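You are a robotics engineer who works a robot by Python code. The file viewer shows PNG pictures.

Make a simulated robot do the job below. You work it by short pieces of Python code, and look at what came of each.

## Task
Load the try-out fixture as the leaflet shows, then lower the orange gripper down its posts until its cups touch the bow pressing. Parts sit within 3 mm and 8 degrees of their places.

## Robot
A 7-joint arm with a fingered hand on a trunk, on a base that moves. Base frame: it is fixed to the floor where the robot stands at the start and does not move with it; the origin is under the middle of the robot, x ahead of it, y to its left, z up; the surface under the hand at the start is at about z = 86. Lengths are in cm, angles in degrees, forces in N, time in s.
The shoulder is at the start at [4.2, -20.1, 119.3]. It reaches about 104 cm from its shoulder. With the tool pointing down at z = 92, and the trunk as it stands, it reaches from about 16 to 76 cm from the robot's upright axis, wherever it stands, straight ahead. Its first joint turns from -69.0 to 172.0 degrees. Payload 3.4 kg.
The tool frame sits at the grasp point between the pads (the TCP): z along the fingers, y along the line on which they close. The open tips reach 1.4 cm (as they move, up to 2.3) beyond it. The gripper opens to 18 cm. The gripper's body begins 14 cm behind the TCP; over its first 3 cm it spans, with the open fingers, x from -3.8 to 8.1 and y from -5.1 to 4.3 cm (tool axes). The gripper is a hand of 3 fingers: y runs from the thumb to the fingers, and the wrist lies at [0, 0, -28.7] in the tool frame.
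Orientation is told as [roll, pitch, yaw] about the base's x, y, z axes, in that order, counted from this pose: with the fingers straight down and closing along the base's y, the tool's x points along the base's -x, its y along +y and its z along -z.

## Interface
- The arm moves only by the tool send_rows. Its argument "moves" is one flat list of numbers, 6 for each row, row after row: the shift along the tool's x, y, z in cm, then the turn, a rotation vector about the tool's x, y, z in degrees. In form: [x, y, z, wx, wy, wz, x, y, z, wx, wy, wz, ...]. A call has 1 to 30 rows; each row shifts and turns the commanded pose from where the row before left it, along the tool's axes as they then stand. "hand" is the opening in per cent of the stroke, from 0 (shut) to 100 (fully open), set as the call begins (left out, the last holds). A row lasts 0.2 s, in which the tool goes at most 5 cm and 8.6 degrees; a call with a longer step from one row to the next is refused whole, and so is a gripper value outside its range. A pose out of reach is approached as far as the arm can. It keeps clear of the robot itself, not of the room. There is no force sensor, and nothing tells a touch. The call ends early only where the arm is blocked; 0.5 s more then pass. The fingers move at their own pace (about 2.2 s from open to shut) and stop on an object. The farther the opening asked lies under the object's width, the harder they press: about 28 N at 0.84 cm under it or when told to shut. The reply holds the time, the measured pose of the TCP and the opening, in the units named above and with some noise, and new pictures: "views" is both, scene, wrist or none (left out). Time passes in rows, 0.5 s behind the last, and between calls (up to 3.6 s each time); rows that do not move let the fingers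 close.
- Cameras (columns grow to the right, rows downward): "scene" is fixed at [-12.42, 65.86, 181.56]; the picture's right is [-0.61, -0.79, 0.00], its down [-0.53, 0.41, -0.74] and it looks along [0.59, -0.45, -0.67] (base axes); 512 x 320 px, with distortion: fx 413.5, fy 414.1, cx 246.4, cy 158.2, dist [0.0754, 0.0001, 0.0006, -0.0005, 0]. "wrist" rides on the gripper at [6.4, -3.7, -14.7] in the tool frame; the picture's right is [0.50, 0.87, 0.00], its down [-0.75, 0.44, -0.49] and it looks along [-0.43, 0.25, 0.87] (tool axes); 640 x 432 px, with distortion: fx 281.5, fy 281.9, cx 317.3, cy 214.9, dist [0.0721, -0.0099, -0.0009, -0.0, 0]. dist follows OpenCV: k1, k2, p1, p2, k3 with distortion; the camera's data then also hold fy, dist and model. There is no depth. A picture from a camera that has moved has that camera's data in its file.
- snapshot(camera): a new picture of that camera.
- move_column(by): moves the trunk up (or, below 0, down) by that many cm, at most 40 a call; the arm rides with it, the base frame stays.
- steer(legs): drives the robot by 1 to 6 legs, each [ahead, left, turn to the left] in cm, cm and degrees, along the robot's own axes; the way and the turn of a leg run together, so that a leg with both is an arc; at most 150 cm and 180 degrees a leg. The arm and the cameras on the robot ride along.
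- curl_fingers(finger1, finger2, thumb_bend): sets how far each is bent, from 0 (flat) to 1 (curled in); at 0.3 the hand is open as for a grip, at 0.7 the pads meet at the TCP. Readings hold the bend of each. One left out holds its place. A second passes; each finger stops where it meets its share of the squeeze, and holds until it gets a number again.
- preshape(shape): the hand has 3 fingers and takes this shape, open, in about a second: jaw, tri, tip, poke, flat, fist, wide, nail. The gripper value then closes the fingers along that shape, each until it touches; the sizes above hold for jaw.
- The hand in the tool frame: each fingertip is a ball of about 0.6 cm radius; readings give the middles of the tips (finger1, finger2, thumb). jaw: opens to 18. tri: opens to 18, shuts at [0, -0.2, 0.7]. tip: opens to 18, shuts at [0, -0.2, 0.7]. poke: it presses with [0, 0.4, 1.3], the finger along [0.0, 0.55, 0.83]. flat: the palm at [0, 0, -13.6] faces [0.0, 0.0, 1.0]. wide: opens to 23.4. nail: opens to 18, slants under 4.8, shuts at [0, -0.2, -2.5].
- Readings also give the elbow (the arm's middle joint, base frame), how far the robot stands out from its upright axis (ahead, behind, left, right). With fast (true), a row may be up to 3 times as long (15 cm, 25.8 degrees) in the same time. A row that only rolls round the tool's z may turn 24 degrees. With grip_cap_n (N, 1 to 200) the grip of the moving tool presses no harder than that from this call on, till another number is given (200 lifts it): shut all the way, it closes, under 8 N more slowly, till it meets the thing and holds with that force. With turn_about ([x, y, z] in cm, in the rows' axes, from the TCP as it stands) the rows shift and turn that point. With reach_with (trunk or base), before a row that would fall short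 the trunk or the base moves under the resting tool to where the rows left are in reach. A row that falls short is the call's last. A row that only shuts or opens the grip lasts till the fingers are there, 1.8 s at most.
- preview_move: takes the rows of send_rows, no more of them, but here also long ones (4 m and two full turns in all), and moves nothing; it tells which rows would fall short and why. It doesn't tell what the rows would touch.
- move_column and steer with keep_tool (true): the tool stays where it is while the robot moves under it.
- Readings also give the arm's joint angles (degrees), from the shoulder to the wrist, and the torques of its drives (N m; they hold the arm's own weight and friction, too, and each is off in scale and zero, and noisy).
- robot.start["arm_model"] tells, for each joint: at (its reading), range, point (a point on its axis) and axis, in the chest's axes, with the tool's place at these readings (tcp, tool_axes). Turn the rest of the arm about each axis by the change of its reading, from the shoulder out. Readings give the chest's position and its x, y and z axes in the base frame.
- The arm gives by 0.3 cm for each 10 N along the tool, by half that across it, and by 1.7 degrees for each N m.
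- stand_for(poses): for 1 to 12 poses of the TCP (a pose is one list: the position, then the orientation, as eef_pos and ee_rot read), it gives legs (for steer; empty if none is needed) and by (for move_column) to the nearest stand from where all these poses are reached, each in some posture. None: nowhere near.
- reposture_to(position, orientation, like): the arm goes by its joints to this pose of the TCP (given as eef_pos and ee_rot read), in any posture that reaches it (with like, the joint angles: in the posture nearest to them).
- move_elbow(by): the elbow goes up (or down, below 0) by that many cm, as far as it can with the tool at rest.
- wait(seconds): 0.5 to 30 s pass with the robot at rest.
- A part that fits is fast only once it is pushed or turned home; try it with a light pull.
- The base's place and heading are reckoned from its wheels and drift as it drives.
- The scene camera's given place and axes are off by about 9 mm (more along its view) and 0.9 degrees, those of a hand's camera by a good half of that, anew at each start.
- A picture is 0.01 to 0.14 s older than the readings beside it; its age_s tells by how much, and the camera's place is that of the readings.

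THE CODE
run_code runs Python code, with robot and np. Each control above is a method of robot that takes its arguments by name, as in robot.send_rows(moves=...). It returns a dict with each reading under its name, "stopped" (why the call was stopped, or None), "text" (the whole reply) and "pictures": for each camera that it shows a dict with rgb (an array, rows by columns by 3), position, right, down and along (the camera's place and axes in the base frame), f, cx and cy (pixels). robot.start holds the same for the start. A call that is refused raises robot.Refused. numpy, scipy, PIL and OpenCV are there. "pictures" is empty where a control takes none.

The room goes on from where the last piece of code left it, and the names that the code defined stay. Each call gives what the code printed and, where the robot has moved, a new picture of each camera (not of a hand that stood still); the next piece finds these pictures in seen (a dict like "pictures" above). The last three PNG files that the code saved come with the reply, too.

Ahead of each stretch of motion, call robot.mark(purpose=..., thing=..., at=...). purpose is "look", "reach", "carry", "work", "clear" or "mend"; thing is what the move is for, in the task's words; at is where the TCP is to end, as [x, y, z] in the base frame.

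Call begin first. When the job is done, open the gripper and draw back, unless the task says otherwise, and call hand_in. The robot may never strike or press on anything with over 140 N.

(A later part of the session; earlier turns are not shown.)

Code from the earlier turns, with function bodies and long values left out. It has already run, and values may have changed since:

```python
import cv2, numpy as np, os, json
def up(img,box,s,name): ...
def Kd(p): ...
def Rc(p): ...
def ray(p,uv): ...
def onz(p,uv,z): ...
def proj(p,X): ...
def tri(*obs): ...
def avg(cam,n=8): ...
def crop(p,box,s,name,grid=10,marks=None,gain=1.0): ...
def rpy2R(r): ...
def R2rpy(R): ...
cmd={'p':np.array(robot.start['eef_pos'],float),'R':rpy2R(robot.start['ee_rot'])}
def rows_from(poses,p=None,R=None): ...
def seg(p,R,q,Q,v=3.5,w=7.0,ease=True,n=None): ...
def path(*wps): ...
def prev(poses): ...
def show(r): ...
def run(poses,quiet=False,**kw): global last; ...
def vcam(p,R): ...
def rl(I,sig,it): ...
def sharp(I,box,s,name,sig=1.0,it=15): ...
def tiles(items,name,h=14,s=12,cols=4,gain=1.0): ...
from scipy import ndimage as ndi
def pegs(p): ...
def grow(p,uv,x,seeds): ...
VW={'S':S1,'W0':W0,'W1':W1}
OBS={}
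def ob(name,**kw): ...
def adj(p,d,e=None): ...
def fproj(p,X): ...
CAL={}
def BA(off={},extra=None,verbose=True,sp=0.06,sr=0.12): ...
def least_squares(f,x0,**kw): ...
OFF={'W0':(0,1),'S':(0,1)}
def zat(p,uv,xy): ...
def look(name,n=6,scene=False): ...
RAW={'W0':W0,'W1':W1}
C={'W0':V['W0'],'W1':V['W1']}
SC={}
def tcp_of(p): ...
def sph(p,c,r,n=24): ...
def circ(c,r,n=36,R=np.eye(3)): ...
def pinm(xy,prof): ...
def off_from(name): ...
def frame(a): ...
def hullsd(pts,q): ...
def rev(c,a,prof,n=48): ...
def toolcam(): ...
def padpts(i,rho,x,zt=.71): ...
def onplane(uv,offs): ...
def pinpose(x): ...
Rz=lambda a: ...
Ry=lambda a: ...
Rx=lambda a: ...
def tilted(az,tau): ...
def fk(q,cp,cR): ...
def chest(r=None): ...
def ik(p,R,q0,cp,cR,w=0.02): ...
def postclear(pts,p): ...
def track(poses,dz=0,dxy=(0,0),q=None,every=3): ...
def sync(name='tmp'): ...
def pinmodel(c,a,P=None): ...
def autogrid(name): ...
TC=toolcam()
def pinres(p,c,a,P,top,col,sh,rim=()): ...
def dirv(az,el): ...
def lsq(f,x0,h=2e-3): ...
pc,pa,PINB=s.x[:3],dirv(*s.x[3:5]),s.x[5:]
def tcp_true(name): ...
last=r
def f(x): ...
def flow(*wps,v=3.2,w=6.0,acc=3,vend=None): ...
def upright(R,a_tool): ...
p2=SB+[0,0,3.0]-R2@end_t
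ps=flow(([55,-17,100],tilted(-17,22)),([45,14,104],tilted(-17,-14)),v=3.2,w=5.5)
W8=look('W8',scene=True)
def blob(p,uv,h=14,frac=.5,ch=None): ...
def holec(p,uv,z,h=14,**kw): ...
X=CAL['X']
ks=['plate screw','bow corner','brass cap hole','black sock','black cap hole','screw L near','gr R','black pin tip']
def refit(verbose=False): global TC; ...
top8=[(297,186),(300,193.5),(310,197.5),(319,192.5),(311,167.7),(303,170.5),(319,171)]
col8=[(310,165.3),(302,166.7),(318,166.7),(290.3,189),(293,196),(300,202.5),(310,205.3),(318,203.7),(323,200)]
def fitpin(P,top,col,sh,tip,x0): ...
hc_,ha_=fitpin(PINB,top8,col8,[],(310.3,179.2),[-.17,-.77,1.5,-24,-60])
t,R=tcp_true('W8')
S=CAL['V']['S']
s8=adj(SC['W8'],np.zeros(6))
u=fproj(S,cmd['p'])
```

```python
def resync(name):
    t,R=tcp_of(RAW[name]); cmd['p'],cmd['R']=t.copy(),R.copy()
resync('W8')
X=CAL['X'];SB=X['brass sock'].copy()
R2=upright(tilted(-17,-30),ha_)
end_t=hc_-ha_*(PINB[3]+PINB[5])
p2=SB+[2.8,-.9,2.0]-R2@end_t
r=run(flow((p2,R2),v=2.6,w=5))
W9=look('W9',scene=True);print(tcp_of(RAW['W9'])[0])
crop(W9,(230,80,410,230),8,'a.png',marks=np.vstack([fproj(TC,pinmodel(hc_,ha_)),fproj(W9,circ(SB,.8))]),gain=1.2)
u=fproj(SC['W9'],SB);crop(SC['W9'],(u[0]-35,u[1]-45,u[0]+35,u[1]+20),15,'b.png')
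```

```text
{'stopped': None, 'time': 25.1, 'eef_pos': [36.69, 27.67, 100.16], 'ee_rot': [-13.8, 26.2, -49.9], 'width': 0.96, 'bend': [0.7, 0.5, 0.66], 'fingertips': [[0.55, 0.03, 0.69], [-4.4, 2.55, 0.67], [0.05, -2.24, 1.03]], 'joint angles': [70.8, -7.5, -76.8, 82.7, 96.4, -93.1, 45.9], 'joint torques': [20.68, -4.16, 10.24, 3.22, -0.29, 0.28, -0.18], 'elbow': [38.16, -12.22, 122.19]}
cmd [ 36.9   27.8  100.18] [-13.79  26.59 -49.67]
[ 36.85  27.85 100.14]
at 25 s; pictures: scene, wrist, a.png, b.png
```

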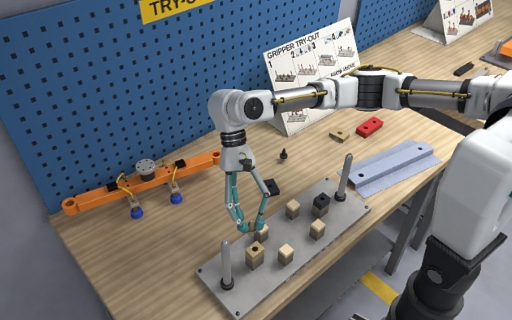

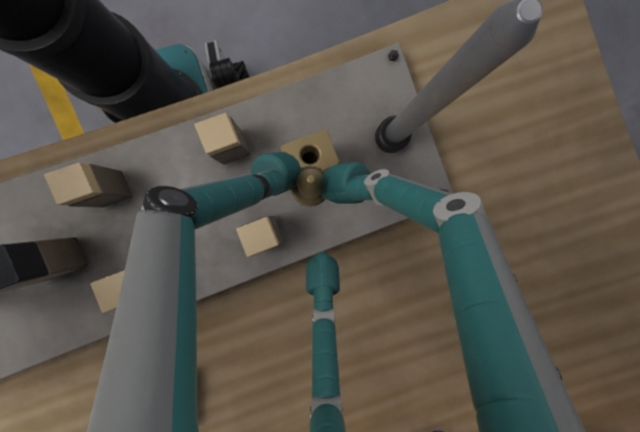

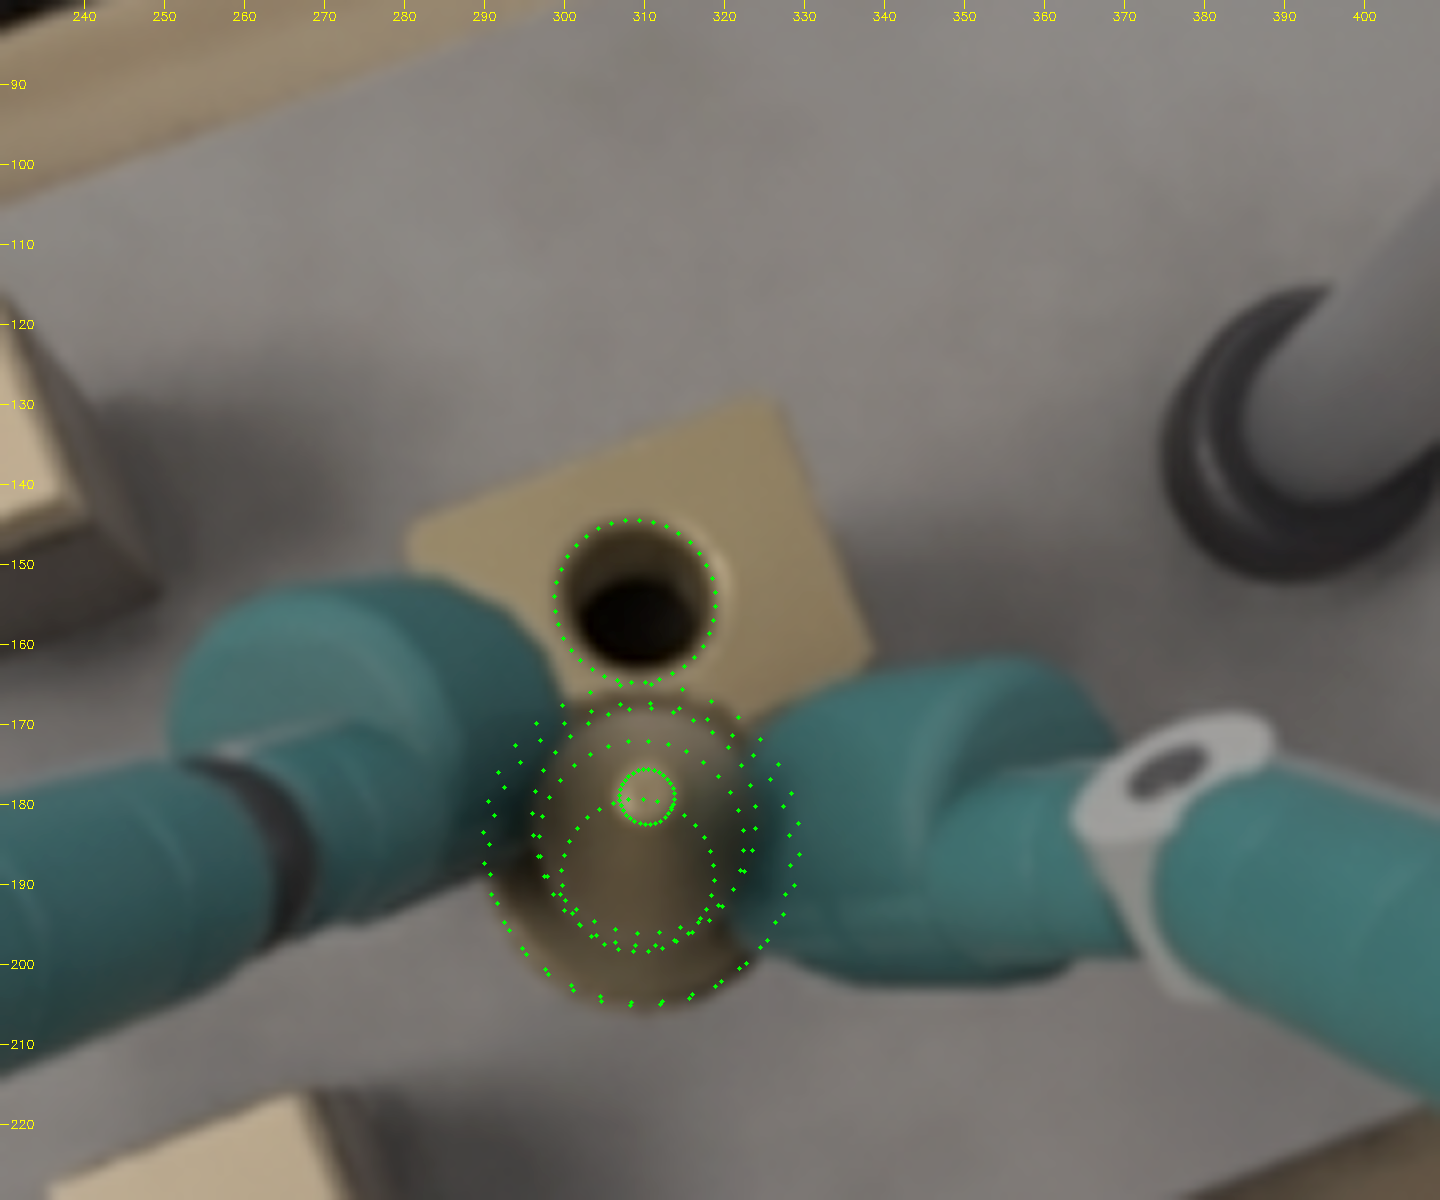

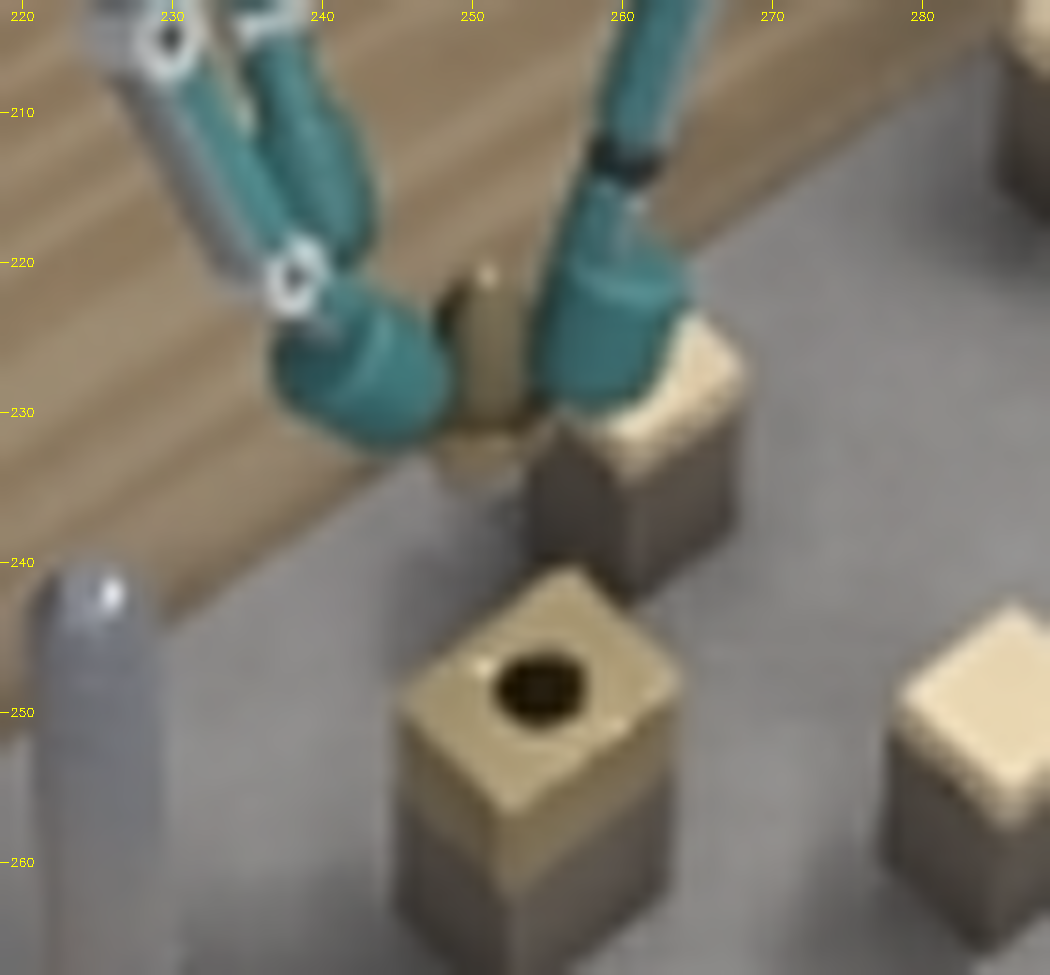

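```python
VW['W9']=RAW['W9']
ob('brass sock',W9=(309.3,154.3));ob('screw L near',W9=(393,55.5))
refit();X=CAL['X'];W9=C['W9'];SB=X['brass sock'].copy();print(SB)
HB=onz(W9,(309.3,154.3),SB[2]);CB=onz(W9,[(279.7,145.3),(326.3,128),(339.2,161.3)],SB[2]);print(HB,CB-HB)
top9=[(297,186),(300,193.5),(310,198),(319,192.5)];col9=[(310,165.7),(302,167),(318,167.3),(290,189),(293,196.5),(300,203.3),(310,206.3),(318,204.5),(323,200.5)]
hc_,ha_=fitpin(PINB,top9,col9,[],(310,179.2),[-.09,-.92,1.42,-25,-60])
end_t=hc_-ha_*(PINB[3]+PINB[5])
def servo(name,pt_t,target,Rnew=None):
    # commanded pose that brings tool point pt_t to target (in the frame of view name)
    t,R=tcp_true(name);Rn=R if Rnew is None else Rnew
    d=(np.array(target)-Rn@pt_t)-t
    return cmd['p']+d,(Rn@R.T)@cmd['R']
t,R=tcp_true('W9');print('end',R@end_t+t,'axis',R@ha_*100)
p,Q=servo('W9',end_t,HB+[0,0,.5],upright(R,ha_))
r=run(flow((p+[.5,-.15,.7],Q),(p,Q),v=1.0,w=3,acc=2))
W10=look('W10',scene=True);t,R=tcp_true('W10');print('end',R@end_t+t,'axis',R@ha_*100)
crop(W10,(250,130,380,240),11,'a.png',marks=np.vstack([fproj(TC,pinmodel(hc_,ha_)),fproj(W10,CB)]),gain=1.3)
u=fproj(SC['W10'],SB);crop(SC['W10'],(u[0]-25,u[1]-30,u[0]+25,u[1]+15),22,'b.png')
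```

```text
cost 26.08863730965089 [-0.37 -0.02 -0.19 -0.21  0.26  0.19]
[32.85 28.27 94.17]
[32.86 28.28 94.17] [[-1.35 -2.04  0.  ]
 [-1.59  1.91  0.  ]
 [ 1.22  2.13  0.  ]]
[ -0.11  -0.91   1.4  -25.99 -59.62] [-0.7 -0.2 -0.3 -1.  -0.1  0.1  0.2  0.1  0.1 -0.   0.4  0.5  0.2  0.1 -0.2]
beta 30.381707476722603 balls s,r [(np.float64(0.7093305884821565), np.float64(1.1576882614235524)), (np.float64(-2.08225434727807), np.float64(5.154527238623595)), (np.float64(0.6919007333296429), np.float64(1.2028959374820187))]
end [35.72 27.36 96.16] axis [-1.78  0.14 99.98]
{'stopped': None, 'time': 26.5, 'eef_pos': [33.9, 28.5, 98.61], 'ee_rot': [-14.7, 27.1, -50.3], 'width': 0.96, 'bend': [0.7, 0.5, 0.66], 'fingertips': [[0.55, 0.03, 0.69], [-4.4, 2.55, 0.67], [0.05, -2.24, 1.03]], 'joint angles': [68.4, -7.8, -78.1, 85.2, 95.3, -91.4, 48.2], 'joint torques': [20.25, -5.53, 10.26, 3.2, -0.37, 0.33, -0.18], 'elbow': [37.46, -11.73, 120.5]}
cmd [34.11 28.71 98.66] [-14.61  27.31 -50.04]
end [32.81 28.28 94.71] axis [  0.33  -0.29 100.  ]
at 27 s; pictures: scene, wrist, a.png, b.png
```

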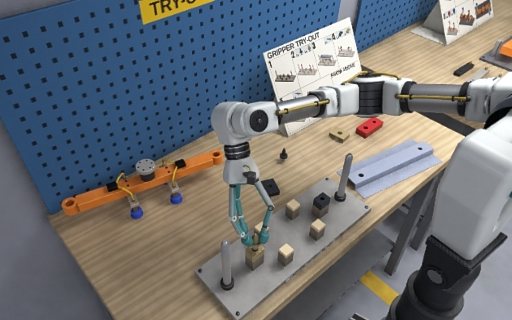

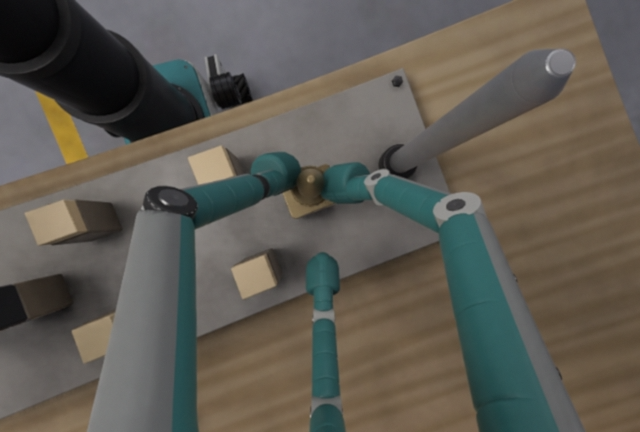

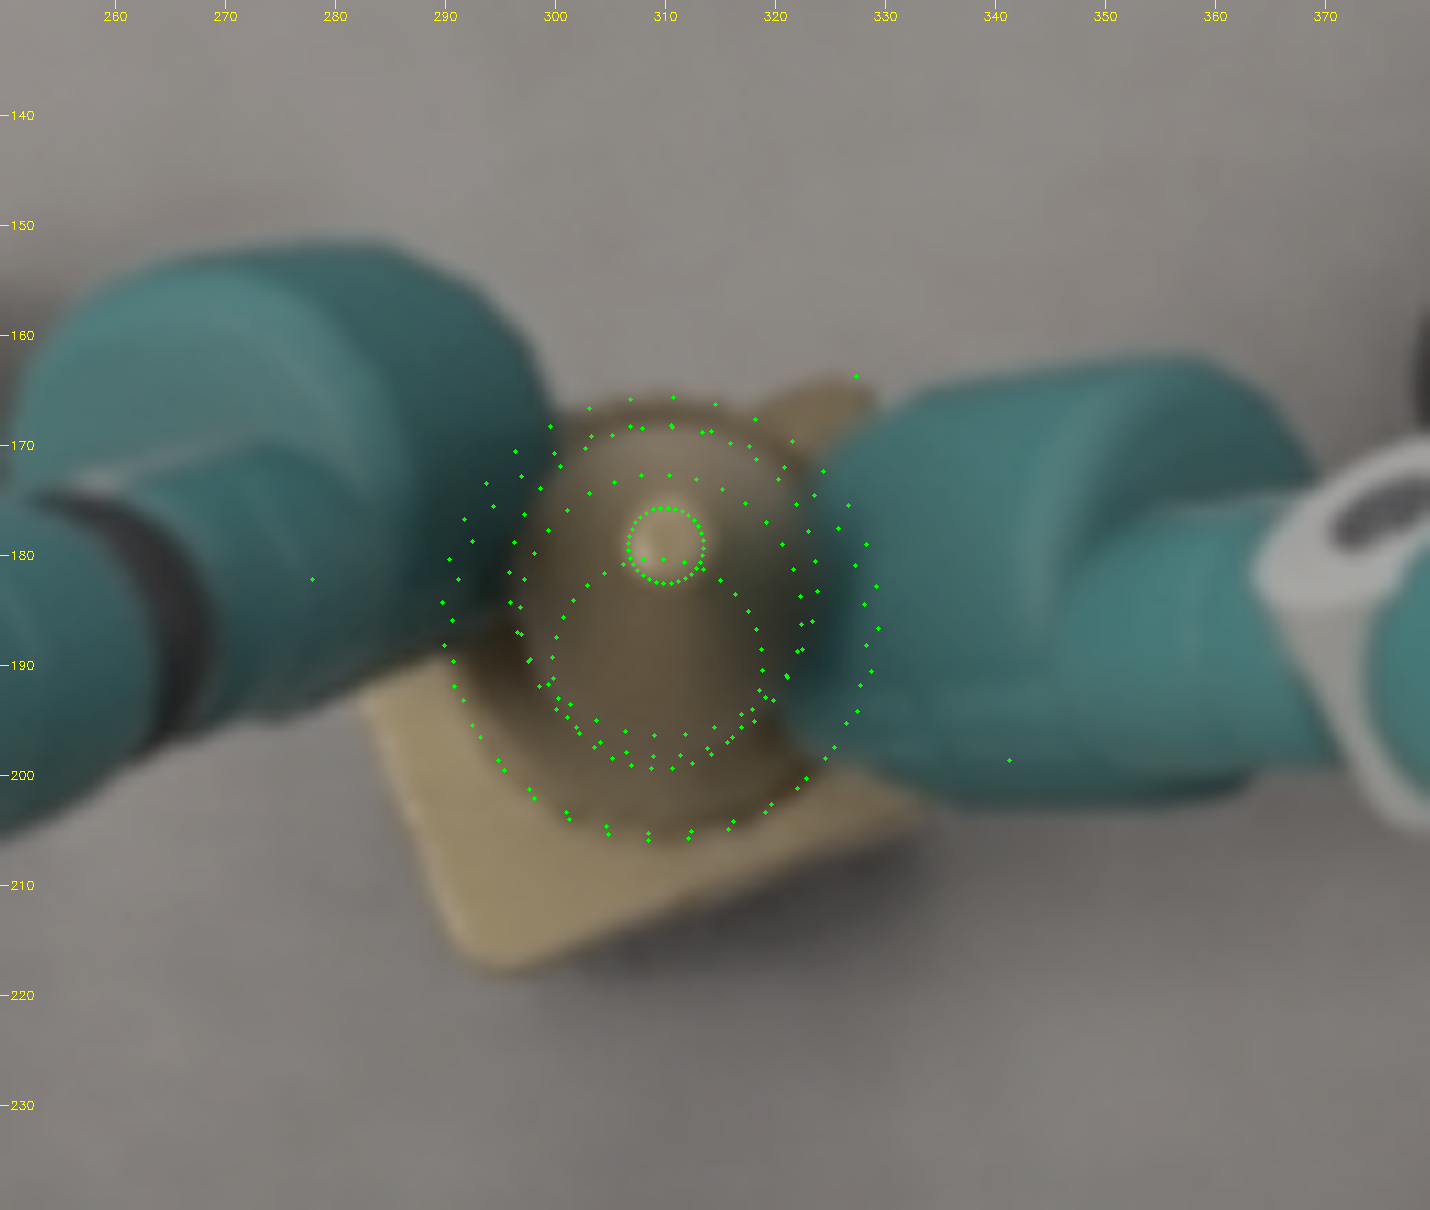

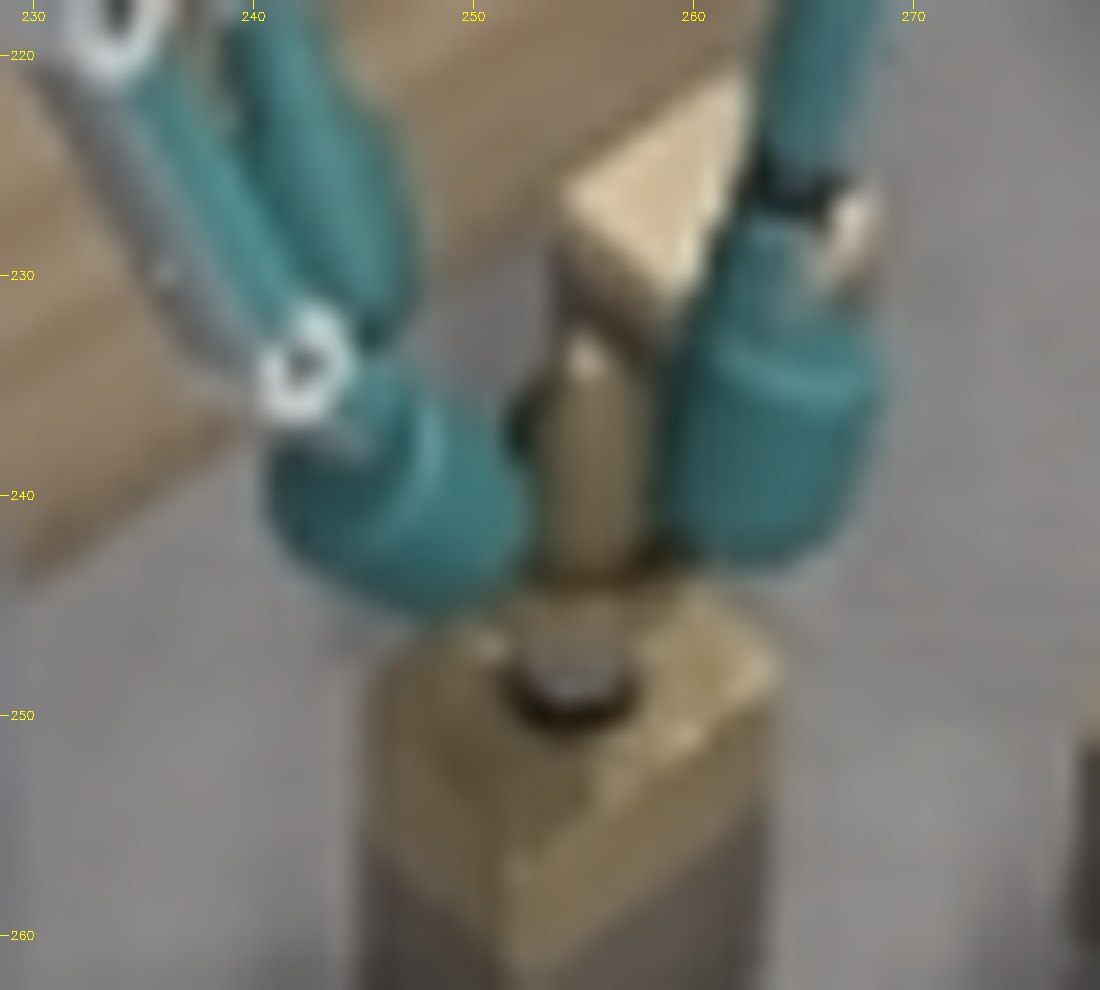

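```python
r=run(path((cmd['p']+[.06,.04,-1.3],None,dict(v=.4))))
W11=look('W11',scene=True);t,R=tcp_true('W11');print('end',R@end_t+t,'axis',R@ha_*100)
crop(W11,(250,130,380,240),11,'a.png',marks=np.vstack([fproj(TC,pinmodel(hc_,ha_)),fproj(W11,CB)]),gain=1.3)
u=fproj(SC['W11'],SB);crop(SC['W11'],(u[0]-25,u[1]-30,u[0]+25,u[1]+15),22,'b.png')
```

```text
{'stopped': None, 'time': 27.9, 'eef_pos': [33.99, 28.64, 97.38], 'ee_rot': [-14.8, 27.1, -50.2], 'width': 0.96, 'bend': [0.7, 0.5, 0.66], 'fingertips': [[0.55, 0.03, 0.69], [-4.4, 2.55, 0.67], [0.05, -2.24, 1.03]], 'joint angles': [67.5, -7.9, -78.9, 84.2, 94.5, -90.7, 47.2], 'joint torques': [20.04, -5.81, 9.78, 3.13, -0.36, 0.27, -0.19], 'elbow': [37.16, -11.92, 120.03]}
cmd [34.17 28.75 97.36] [-14.61  27.31 -50.04]
end [32.9  28.17 93.25] axis [  0.36  -0.02 100.  ]
at 28 s; pictures: scene, wrist, a.png, b.png
```

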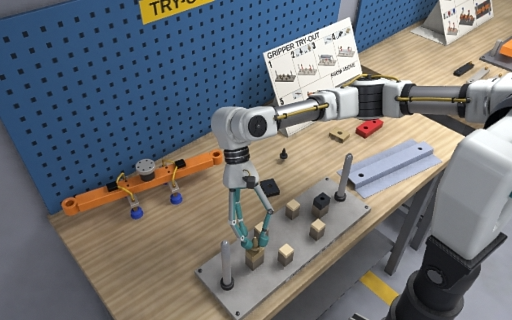

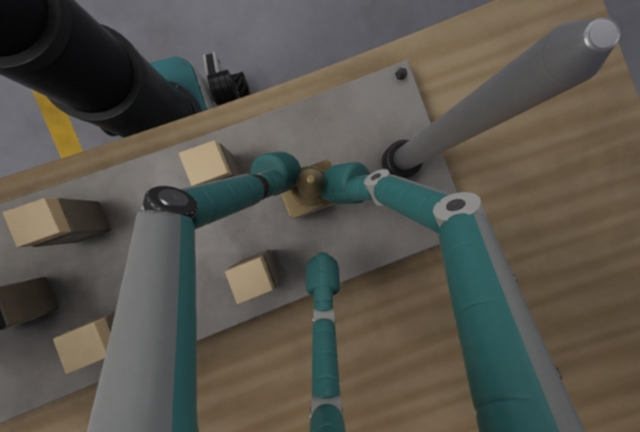

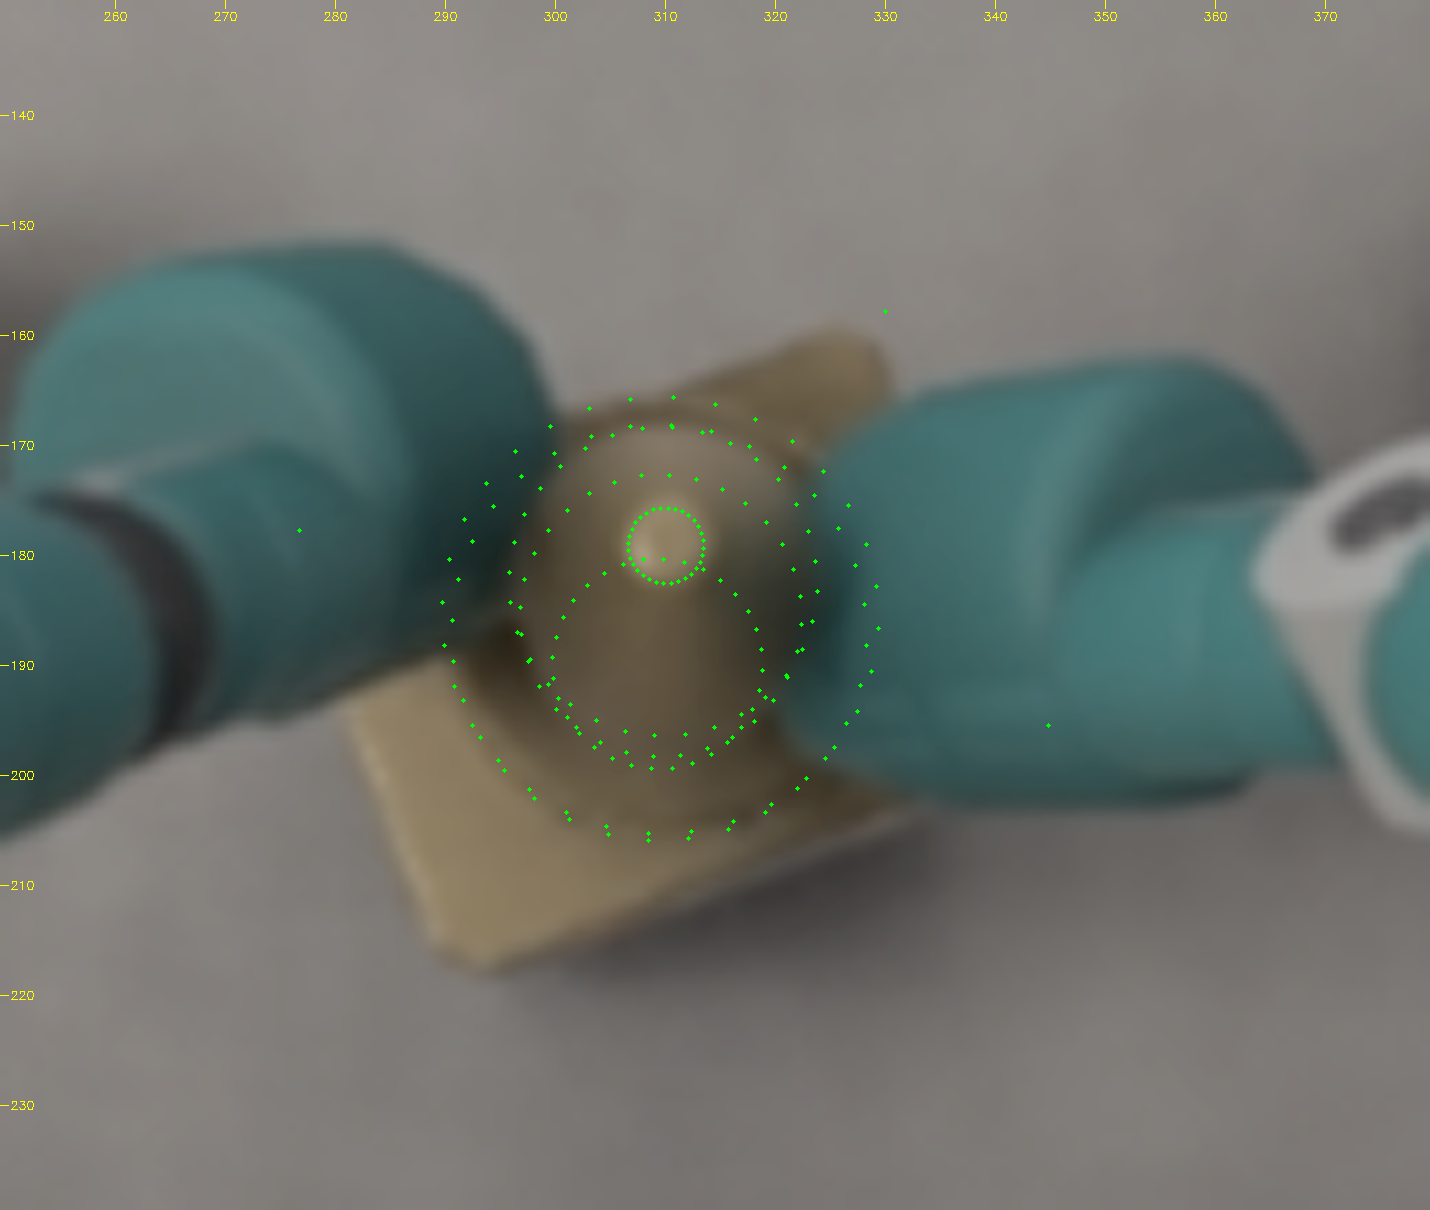

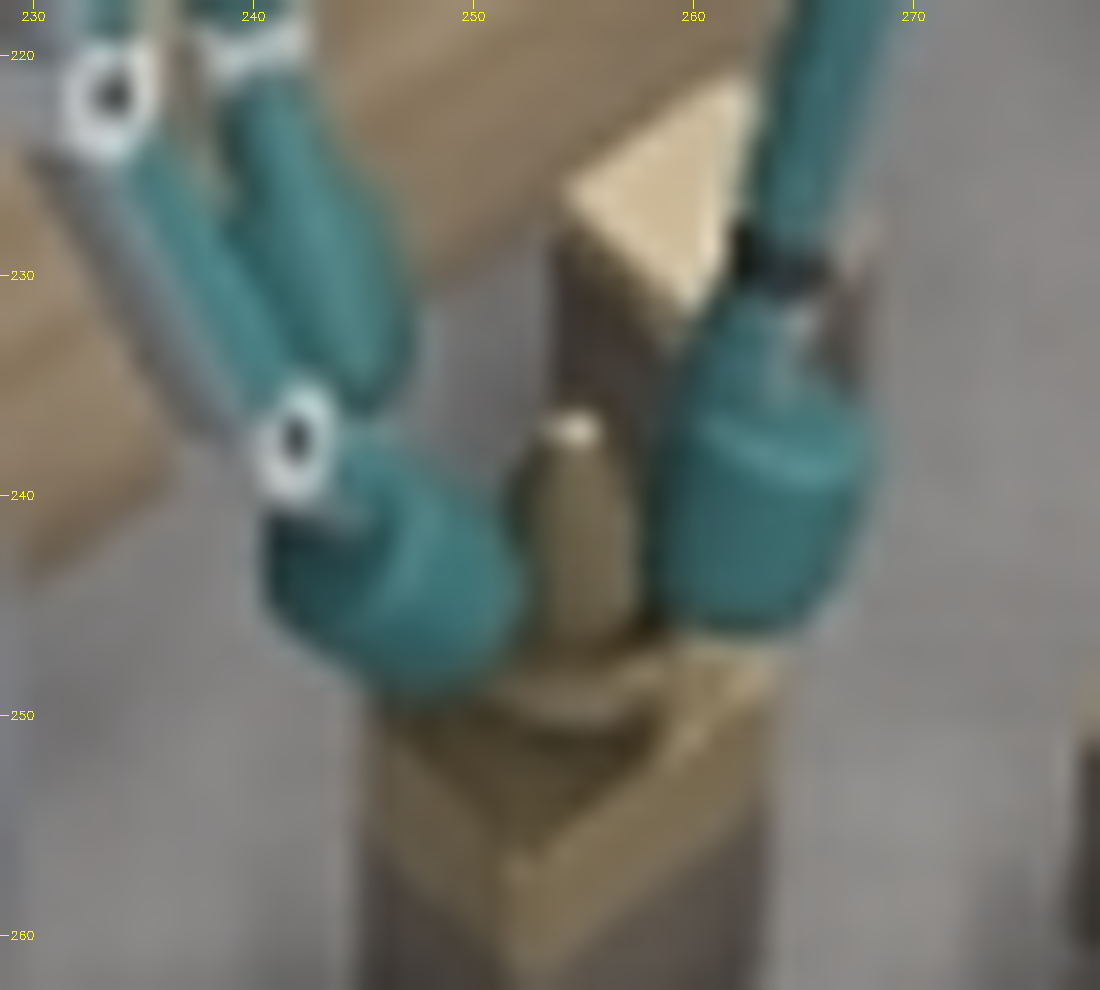

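```python
robot.mark(purpose='work',thing='brass pin',at=[float(x) for x in cmd['p']+[0,0,-1.4]])
r=run(path((cmd['p']+[0,0,-1.5],None,dict(v=.4))))
W12=look('W12',scene=True);t,R=tcp_true('W12');print('end',R@end_t+t,'axis',R@ha_*100)
crop(W12,(250,130,380,240),11,'a.png',marks=np.vstack([fproj(TC,pinmodel(hc_,ha_)),fproj(W12,CB)]),gain=1.3)
u=fproj(SC['W12'],SB);crop(SC['W12'],(u[0]-25,u[1]-30,u[0]+25,u[1]+15),22,'b.png')
```

```text
{'stopped': None, 'time': 29.4, 'eef_pos': [33.91, 28.59, 95.98], 'ee_rot': [-14.9, 27.3, -50.2], 'width': 1.54, 'bend': [0.69, 0.5, 0.66], 'fingertips': [[0.54, 0.77, 0.97], [-4.4, 2.55, 0.67], [0.0, -2.19, 1.03]], 'joint angles': [66.4, -8.0, -79.6, 83.3, 93.7, -90.1, 46.0], 'joint torques': [17.39, -4.78, 7.37, 1.42, -1.33, 0.26, -0.25], 'elbow': [36.77, -11.37, 119.14]}
cmd [34.17 28.75 95.86] [-14.61  27.31 -50.04]
end [32.82 28.2  92.06] axis [  0.67  -0.35 100.  ]
at 29 s; pictures: scene, wrist, a.png, b.png
```

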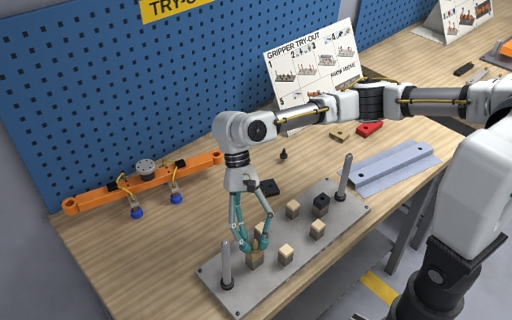

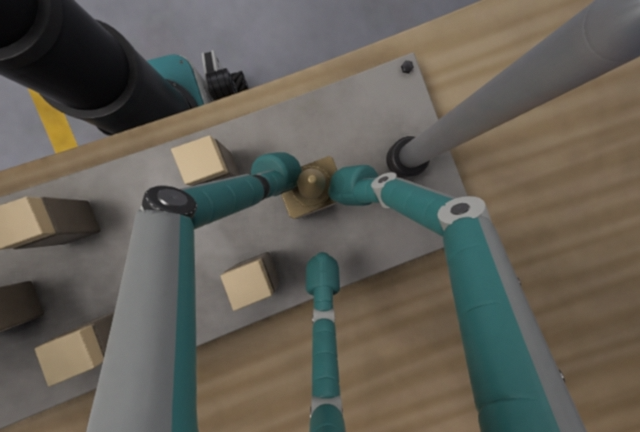

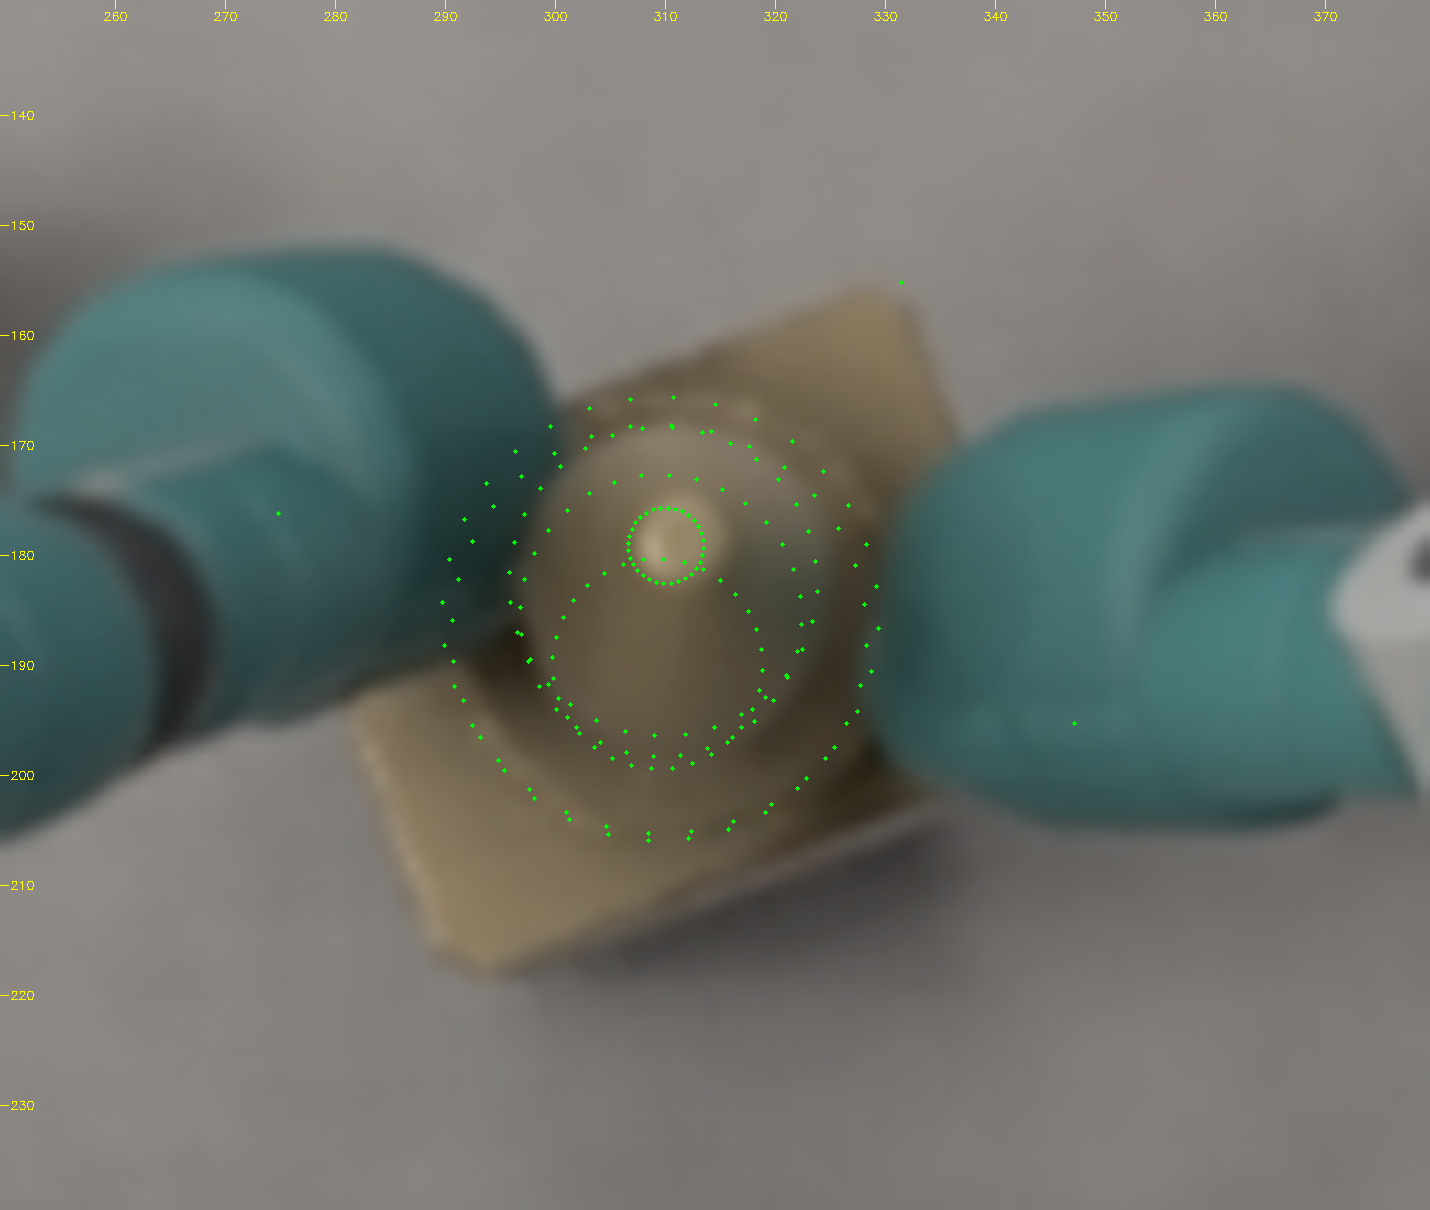

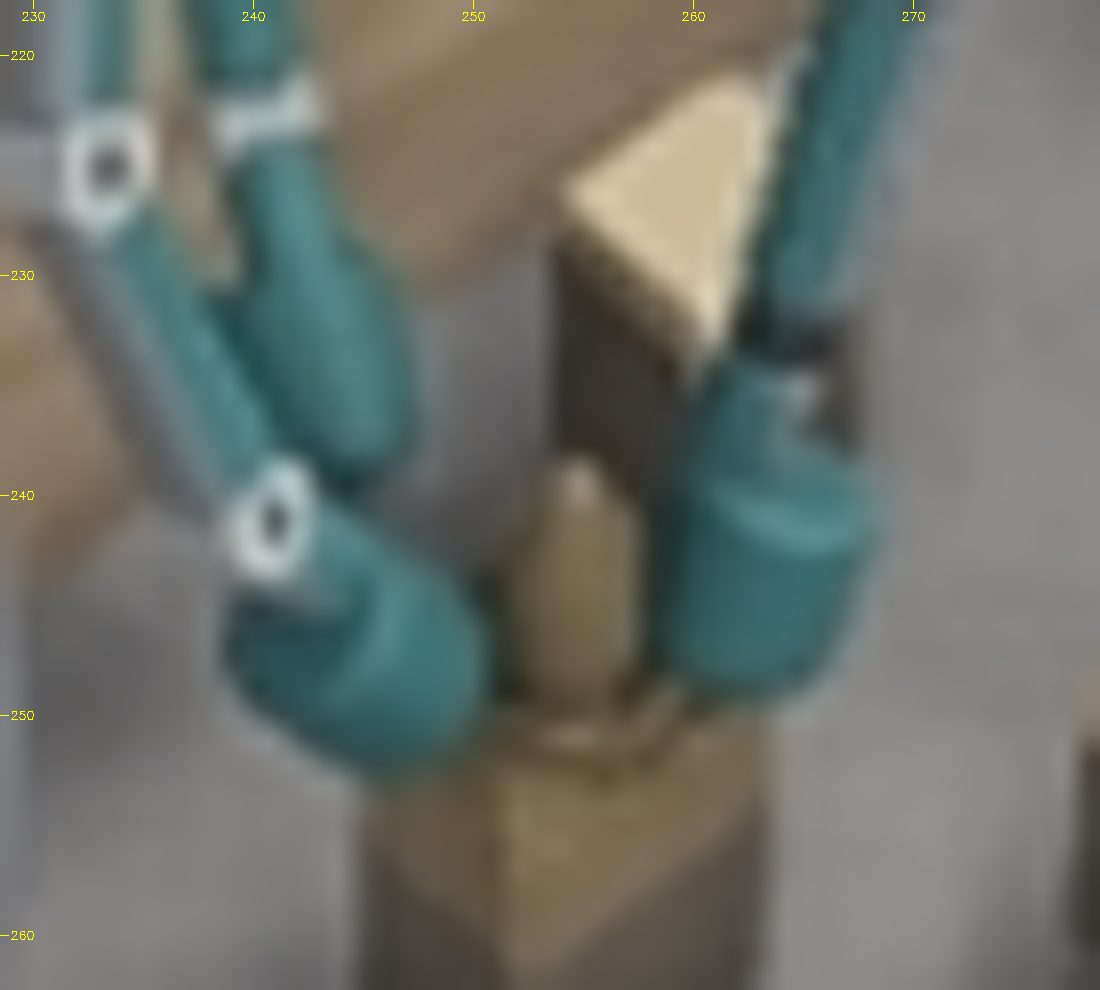

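```python
robot.mark(purpose='clear',thing='brass pin',at=[float(x) for x in cmd['p']+[2,-1,6]])
r=run([(cmd['p']+[0,0,0],cmd['R'])],hand=38,grip_cap_n=10)
X=CAL['X'];KP=(X['black collar']+X['black pin tip'])/2;print(KP)
tgt=np.array([KP[0],KP[1],90.3]);RV=rpy2R([0,0,-45])
robot.mark(purpose='reach',thing='black pin',at=[float(x) for x in tgt])
ps=flow((cmd['p']+[.6,-.2,6],None),([46,13,103],tilted(-16,-12)),(tgt+[0,0,7],RV),v=3.2,w=5)
r=run(ps)
W13=look('W13',scene=True);print(tcp_of(RAW['W13'])[0],R2rpy(tcp_of(RAW['W13'])[1]))
S=SC['W13'];PINB0=PINB.copy()
u=fproj(S,SB);crop(S,(u[0]-20,u[1]-22,u[0]+20,u[1]+15),25,'b.png',marks=fproj(S,pinmodel(SB+[0,0,PINB[3]],np.array([0,0,1.]))))
PINK=np.array([.6,1.5,2.88,.85,.5,2.0,1.24])
crop(W13,(260,100,390,230),10,'a.png',marks=fproj(W13,pinmodel(np.r_[KP[:2],88.82],np.array([0,0,1.]),PINK)),gain=1.8)
```

```text
{'stopped': None, 'time': 32.9, 'eef_pos': [34.12, 28.62, 95.73], 'ee_rot': [-14.8, 27.2, -50.2], 'width': 6.91, 'bend': [0.55, 0.55, 0.55], 'fingertips': [[3.53, 2.03, 0.77], [-3.58, 2.03, 0.71], [0.05, -4.05, 0.75]], 'joint angles': [66.3, -7.9, -79.9, 83.4, 93.4, -89.8, 46.1], 'joint torques': [20.01, -5.28, 9.95, 3.65, -0.33, 0.18, -0.14], 'elbow': [37.07, -11.85, 119.07]}
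cmd [34.17 28.75 95.86] [-14.61  27.31 -50.04]
[58.66 -4.2  89.94]
{'stopped': None, 'time': 37.0, 'eef_pos': [58.42, -4.55, 97.47], 'ee_rot': [-0.3, -0.2, -45.4], 'width': 6.87, 'bend': [0.55, 0.55, 0.55], 'fingertips': [[3.53, 2.03, 0.77], [-3.46, 1.99, 0.74], [0.05, -4.05, 0.75]], 'joint angles': [76.3, 26.3, -82.8, 98.0, 77.4, -93.0, 26.0], 'joint torques': [22.87, -0.06, 10.87, 1.09, -0.98, 0.16, -0.2], 'elbow': [37.2, -34.2, 125.4]}
cmd [58.66 -4.2  97.3 ] [  0.   0. -45.]
[58.53 -4.41 97.59] [ -0.07  -0.17 -45.18]
at 37 s; pictures: scene, wrist, b.png, a.png
```

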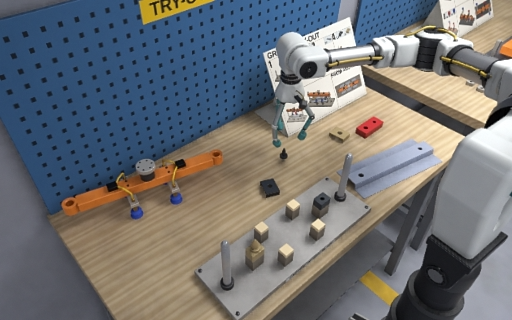

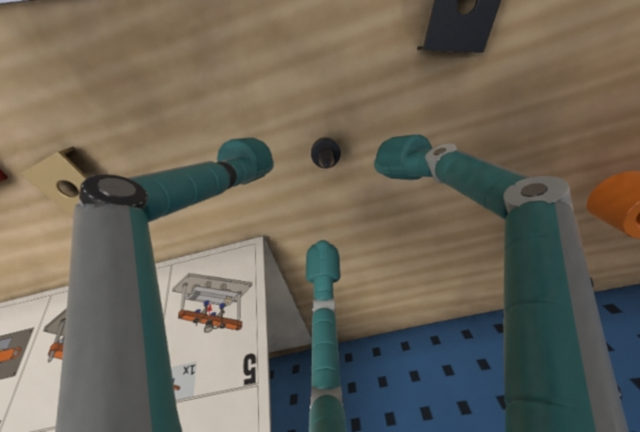

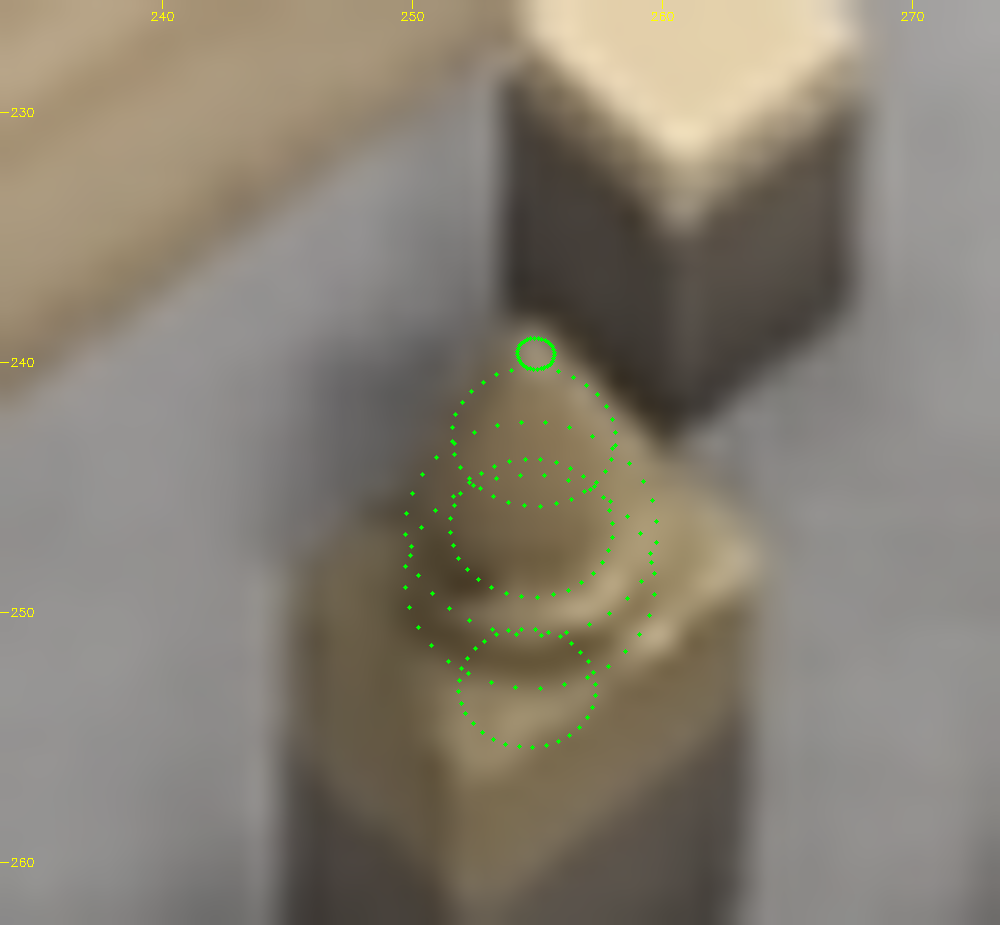

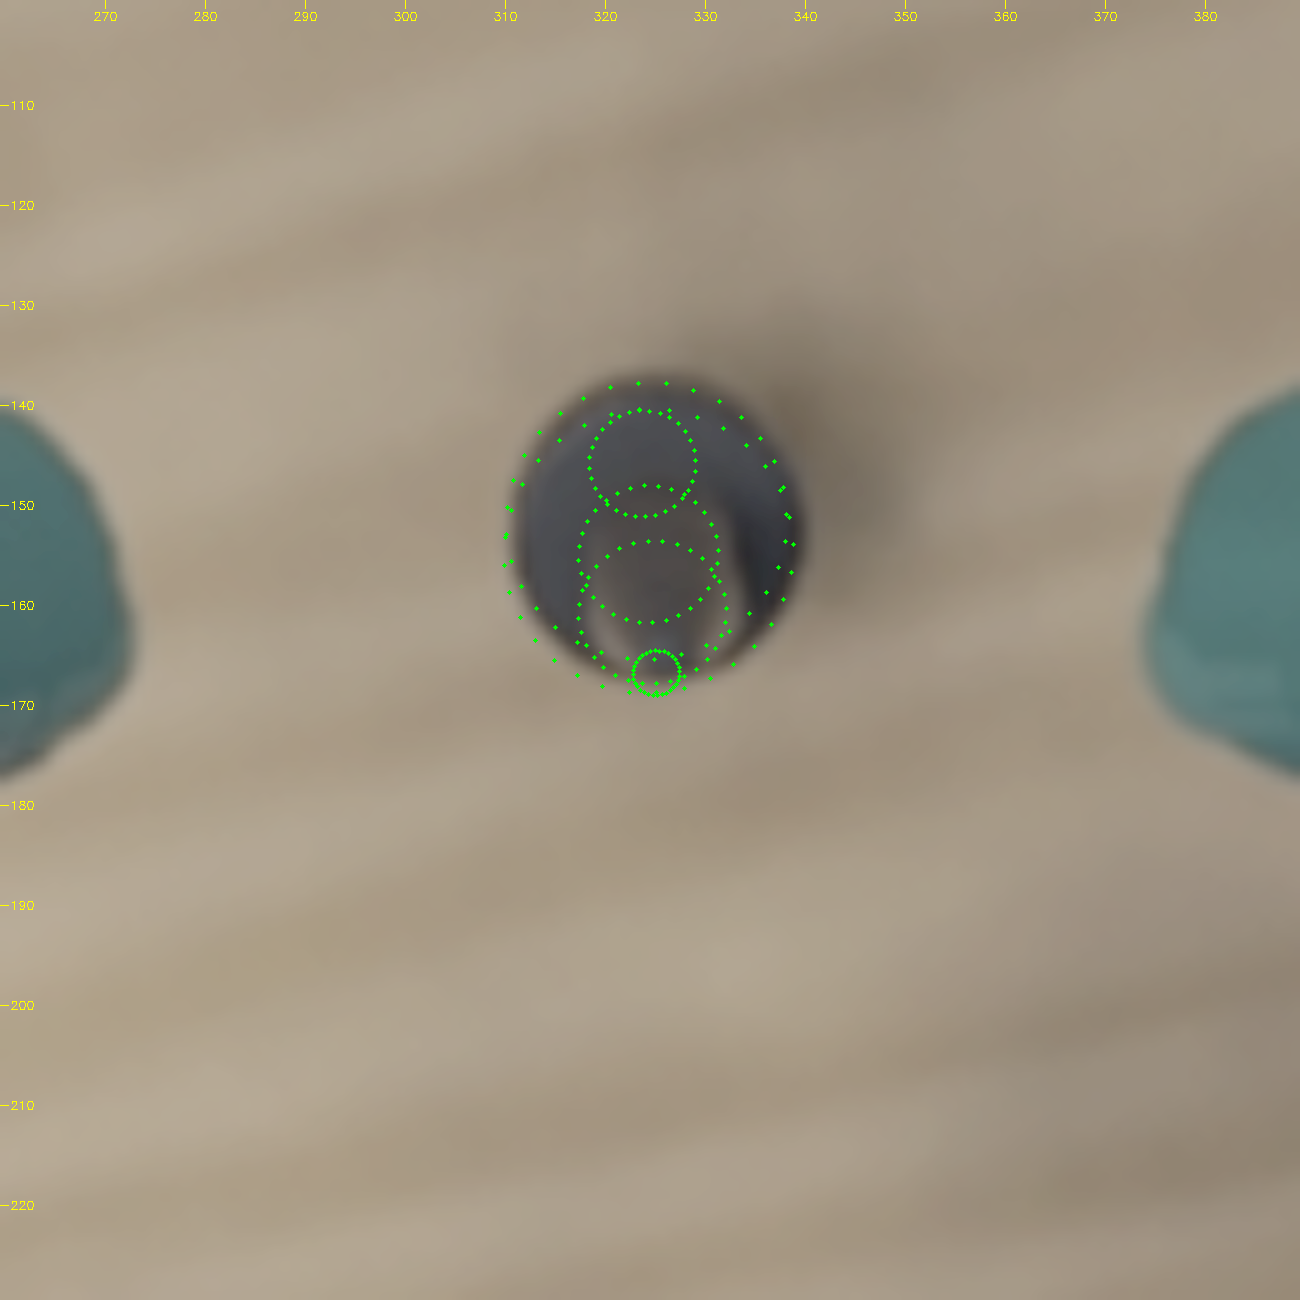

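```python
KP=onz(C['W13'],(325.1,152.3),88.4);print(KP)
p,Q=servo('W13',np.array([0,0,.72]),[KP[0],KP[1],89.6])
r=run(flow((p,Q),v=1.6,acc=3))
W14=look('W14',scene=True);t,R=tcp_true('W14');print(t,R2rpy(R))
c,rr,u,e=holec(W14,fproj(W14,np.r_[KP[:2],88.4])+[0,-8],88.4,h=28);print(c,rr,e,'centre',R@[0,0,.72]+t)
crop(W14,(260,130,390,260),10,'a.png',marks=np.vstack([sph(TC,c,.6) for c in np.array(last['fingertips'])]+[fproj(W14,pinmodel(np.r_[KP[:2],88.82],np.array([0,0,1.]),PINK))]),gain=1.8)
```

```text
[58.57 -4.1  88.4 ]
{'stopped': None, 'time': 38.8, 'eef_pos': [58.39, -4.14, 90.1], 'ee_rot': [-0.3, -0.2, -45.4], 'width': 6.87, 'bend': [0.55, 0.55, 0.55], 'fingertips': [[3.53, 2.03, 0.77], [-3.46, 1.99, 0.74], [0.05, -4.05, 0.75]], 'joint angles': [70.6, 24.8, -85.8, 94.3, 71.6, -87.7, 24.6], 'joint torques': [21.48, -0.34, 10.49, 2.82, -0.96, 0.14, -0.08], 'elbow': [36.24, -33.23, 122.17]}
cmd [58.7  -3.9  90.03] [  0.   0. -45.]
[58.43 -4.14 90.18] [ -0.18  -0.11 -45.3 ]
[58.53 -3.97 88.4 ] 1.4684665400334604 0.13789971041572285 centre [58.43 -4.14 89.46]
at 39 s; pictures: scene, wrist, a.png
```

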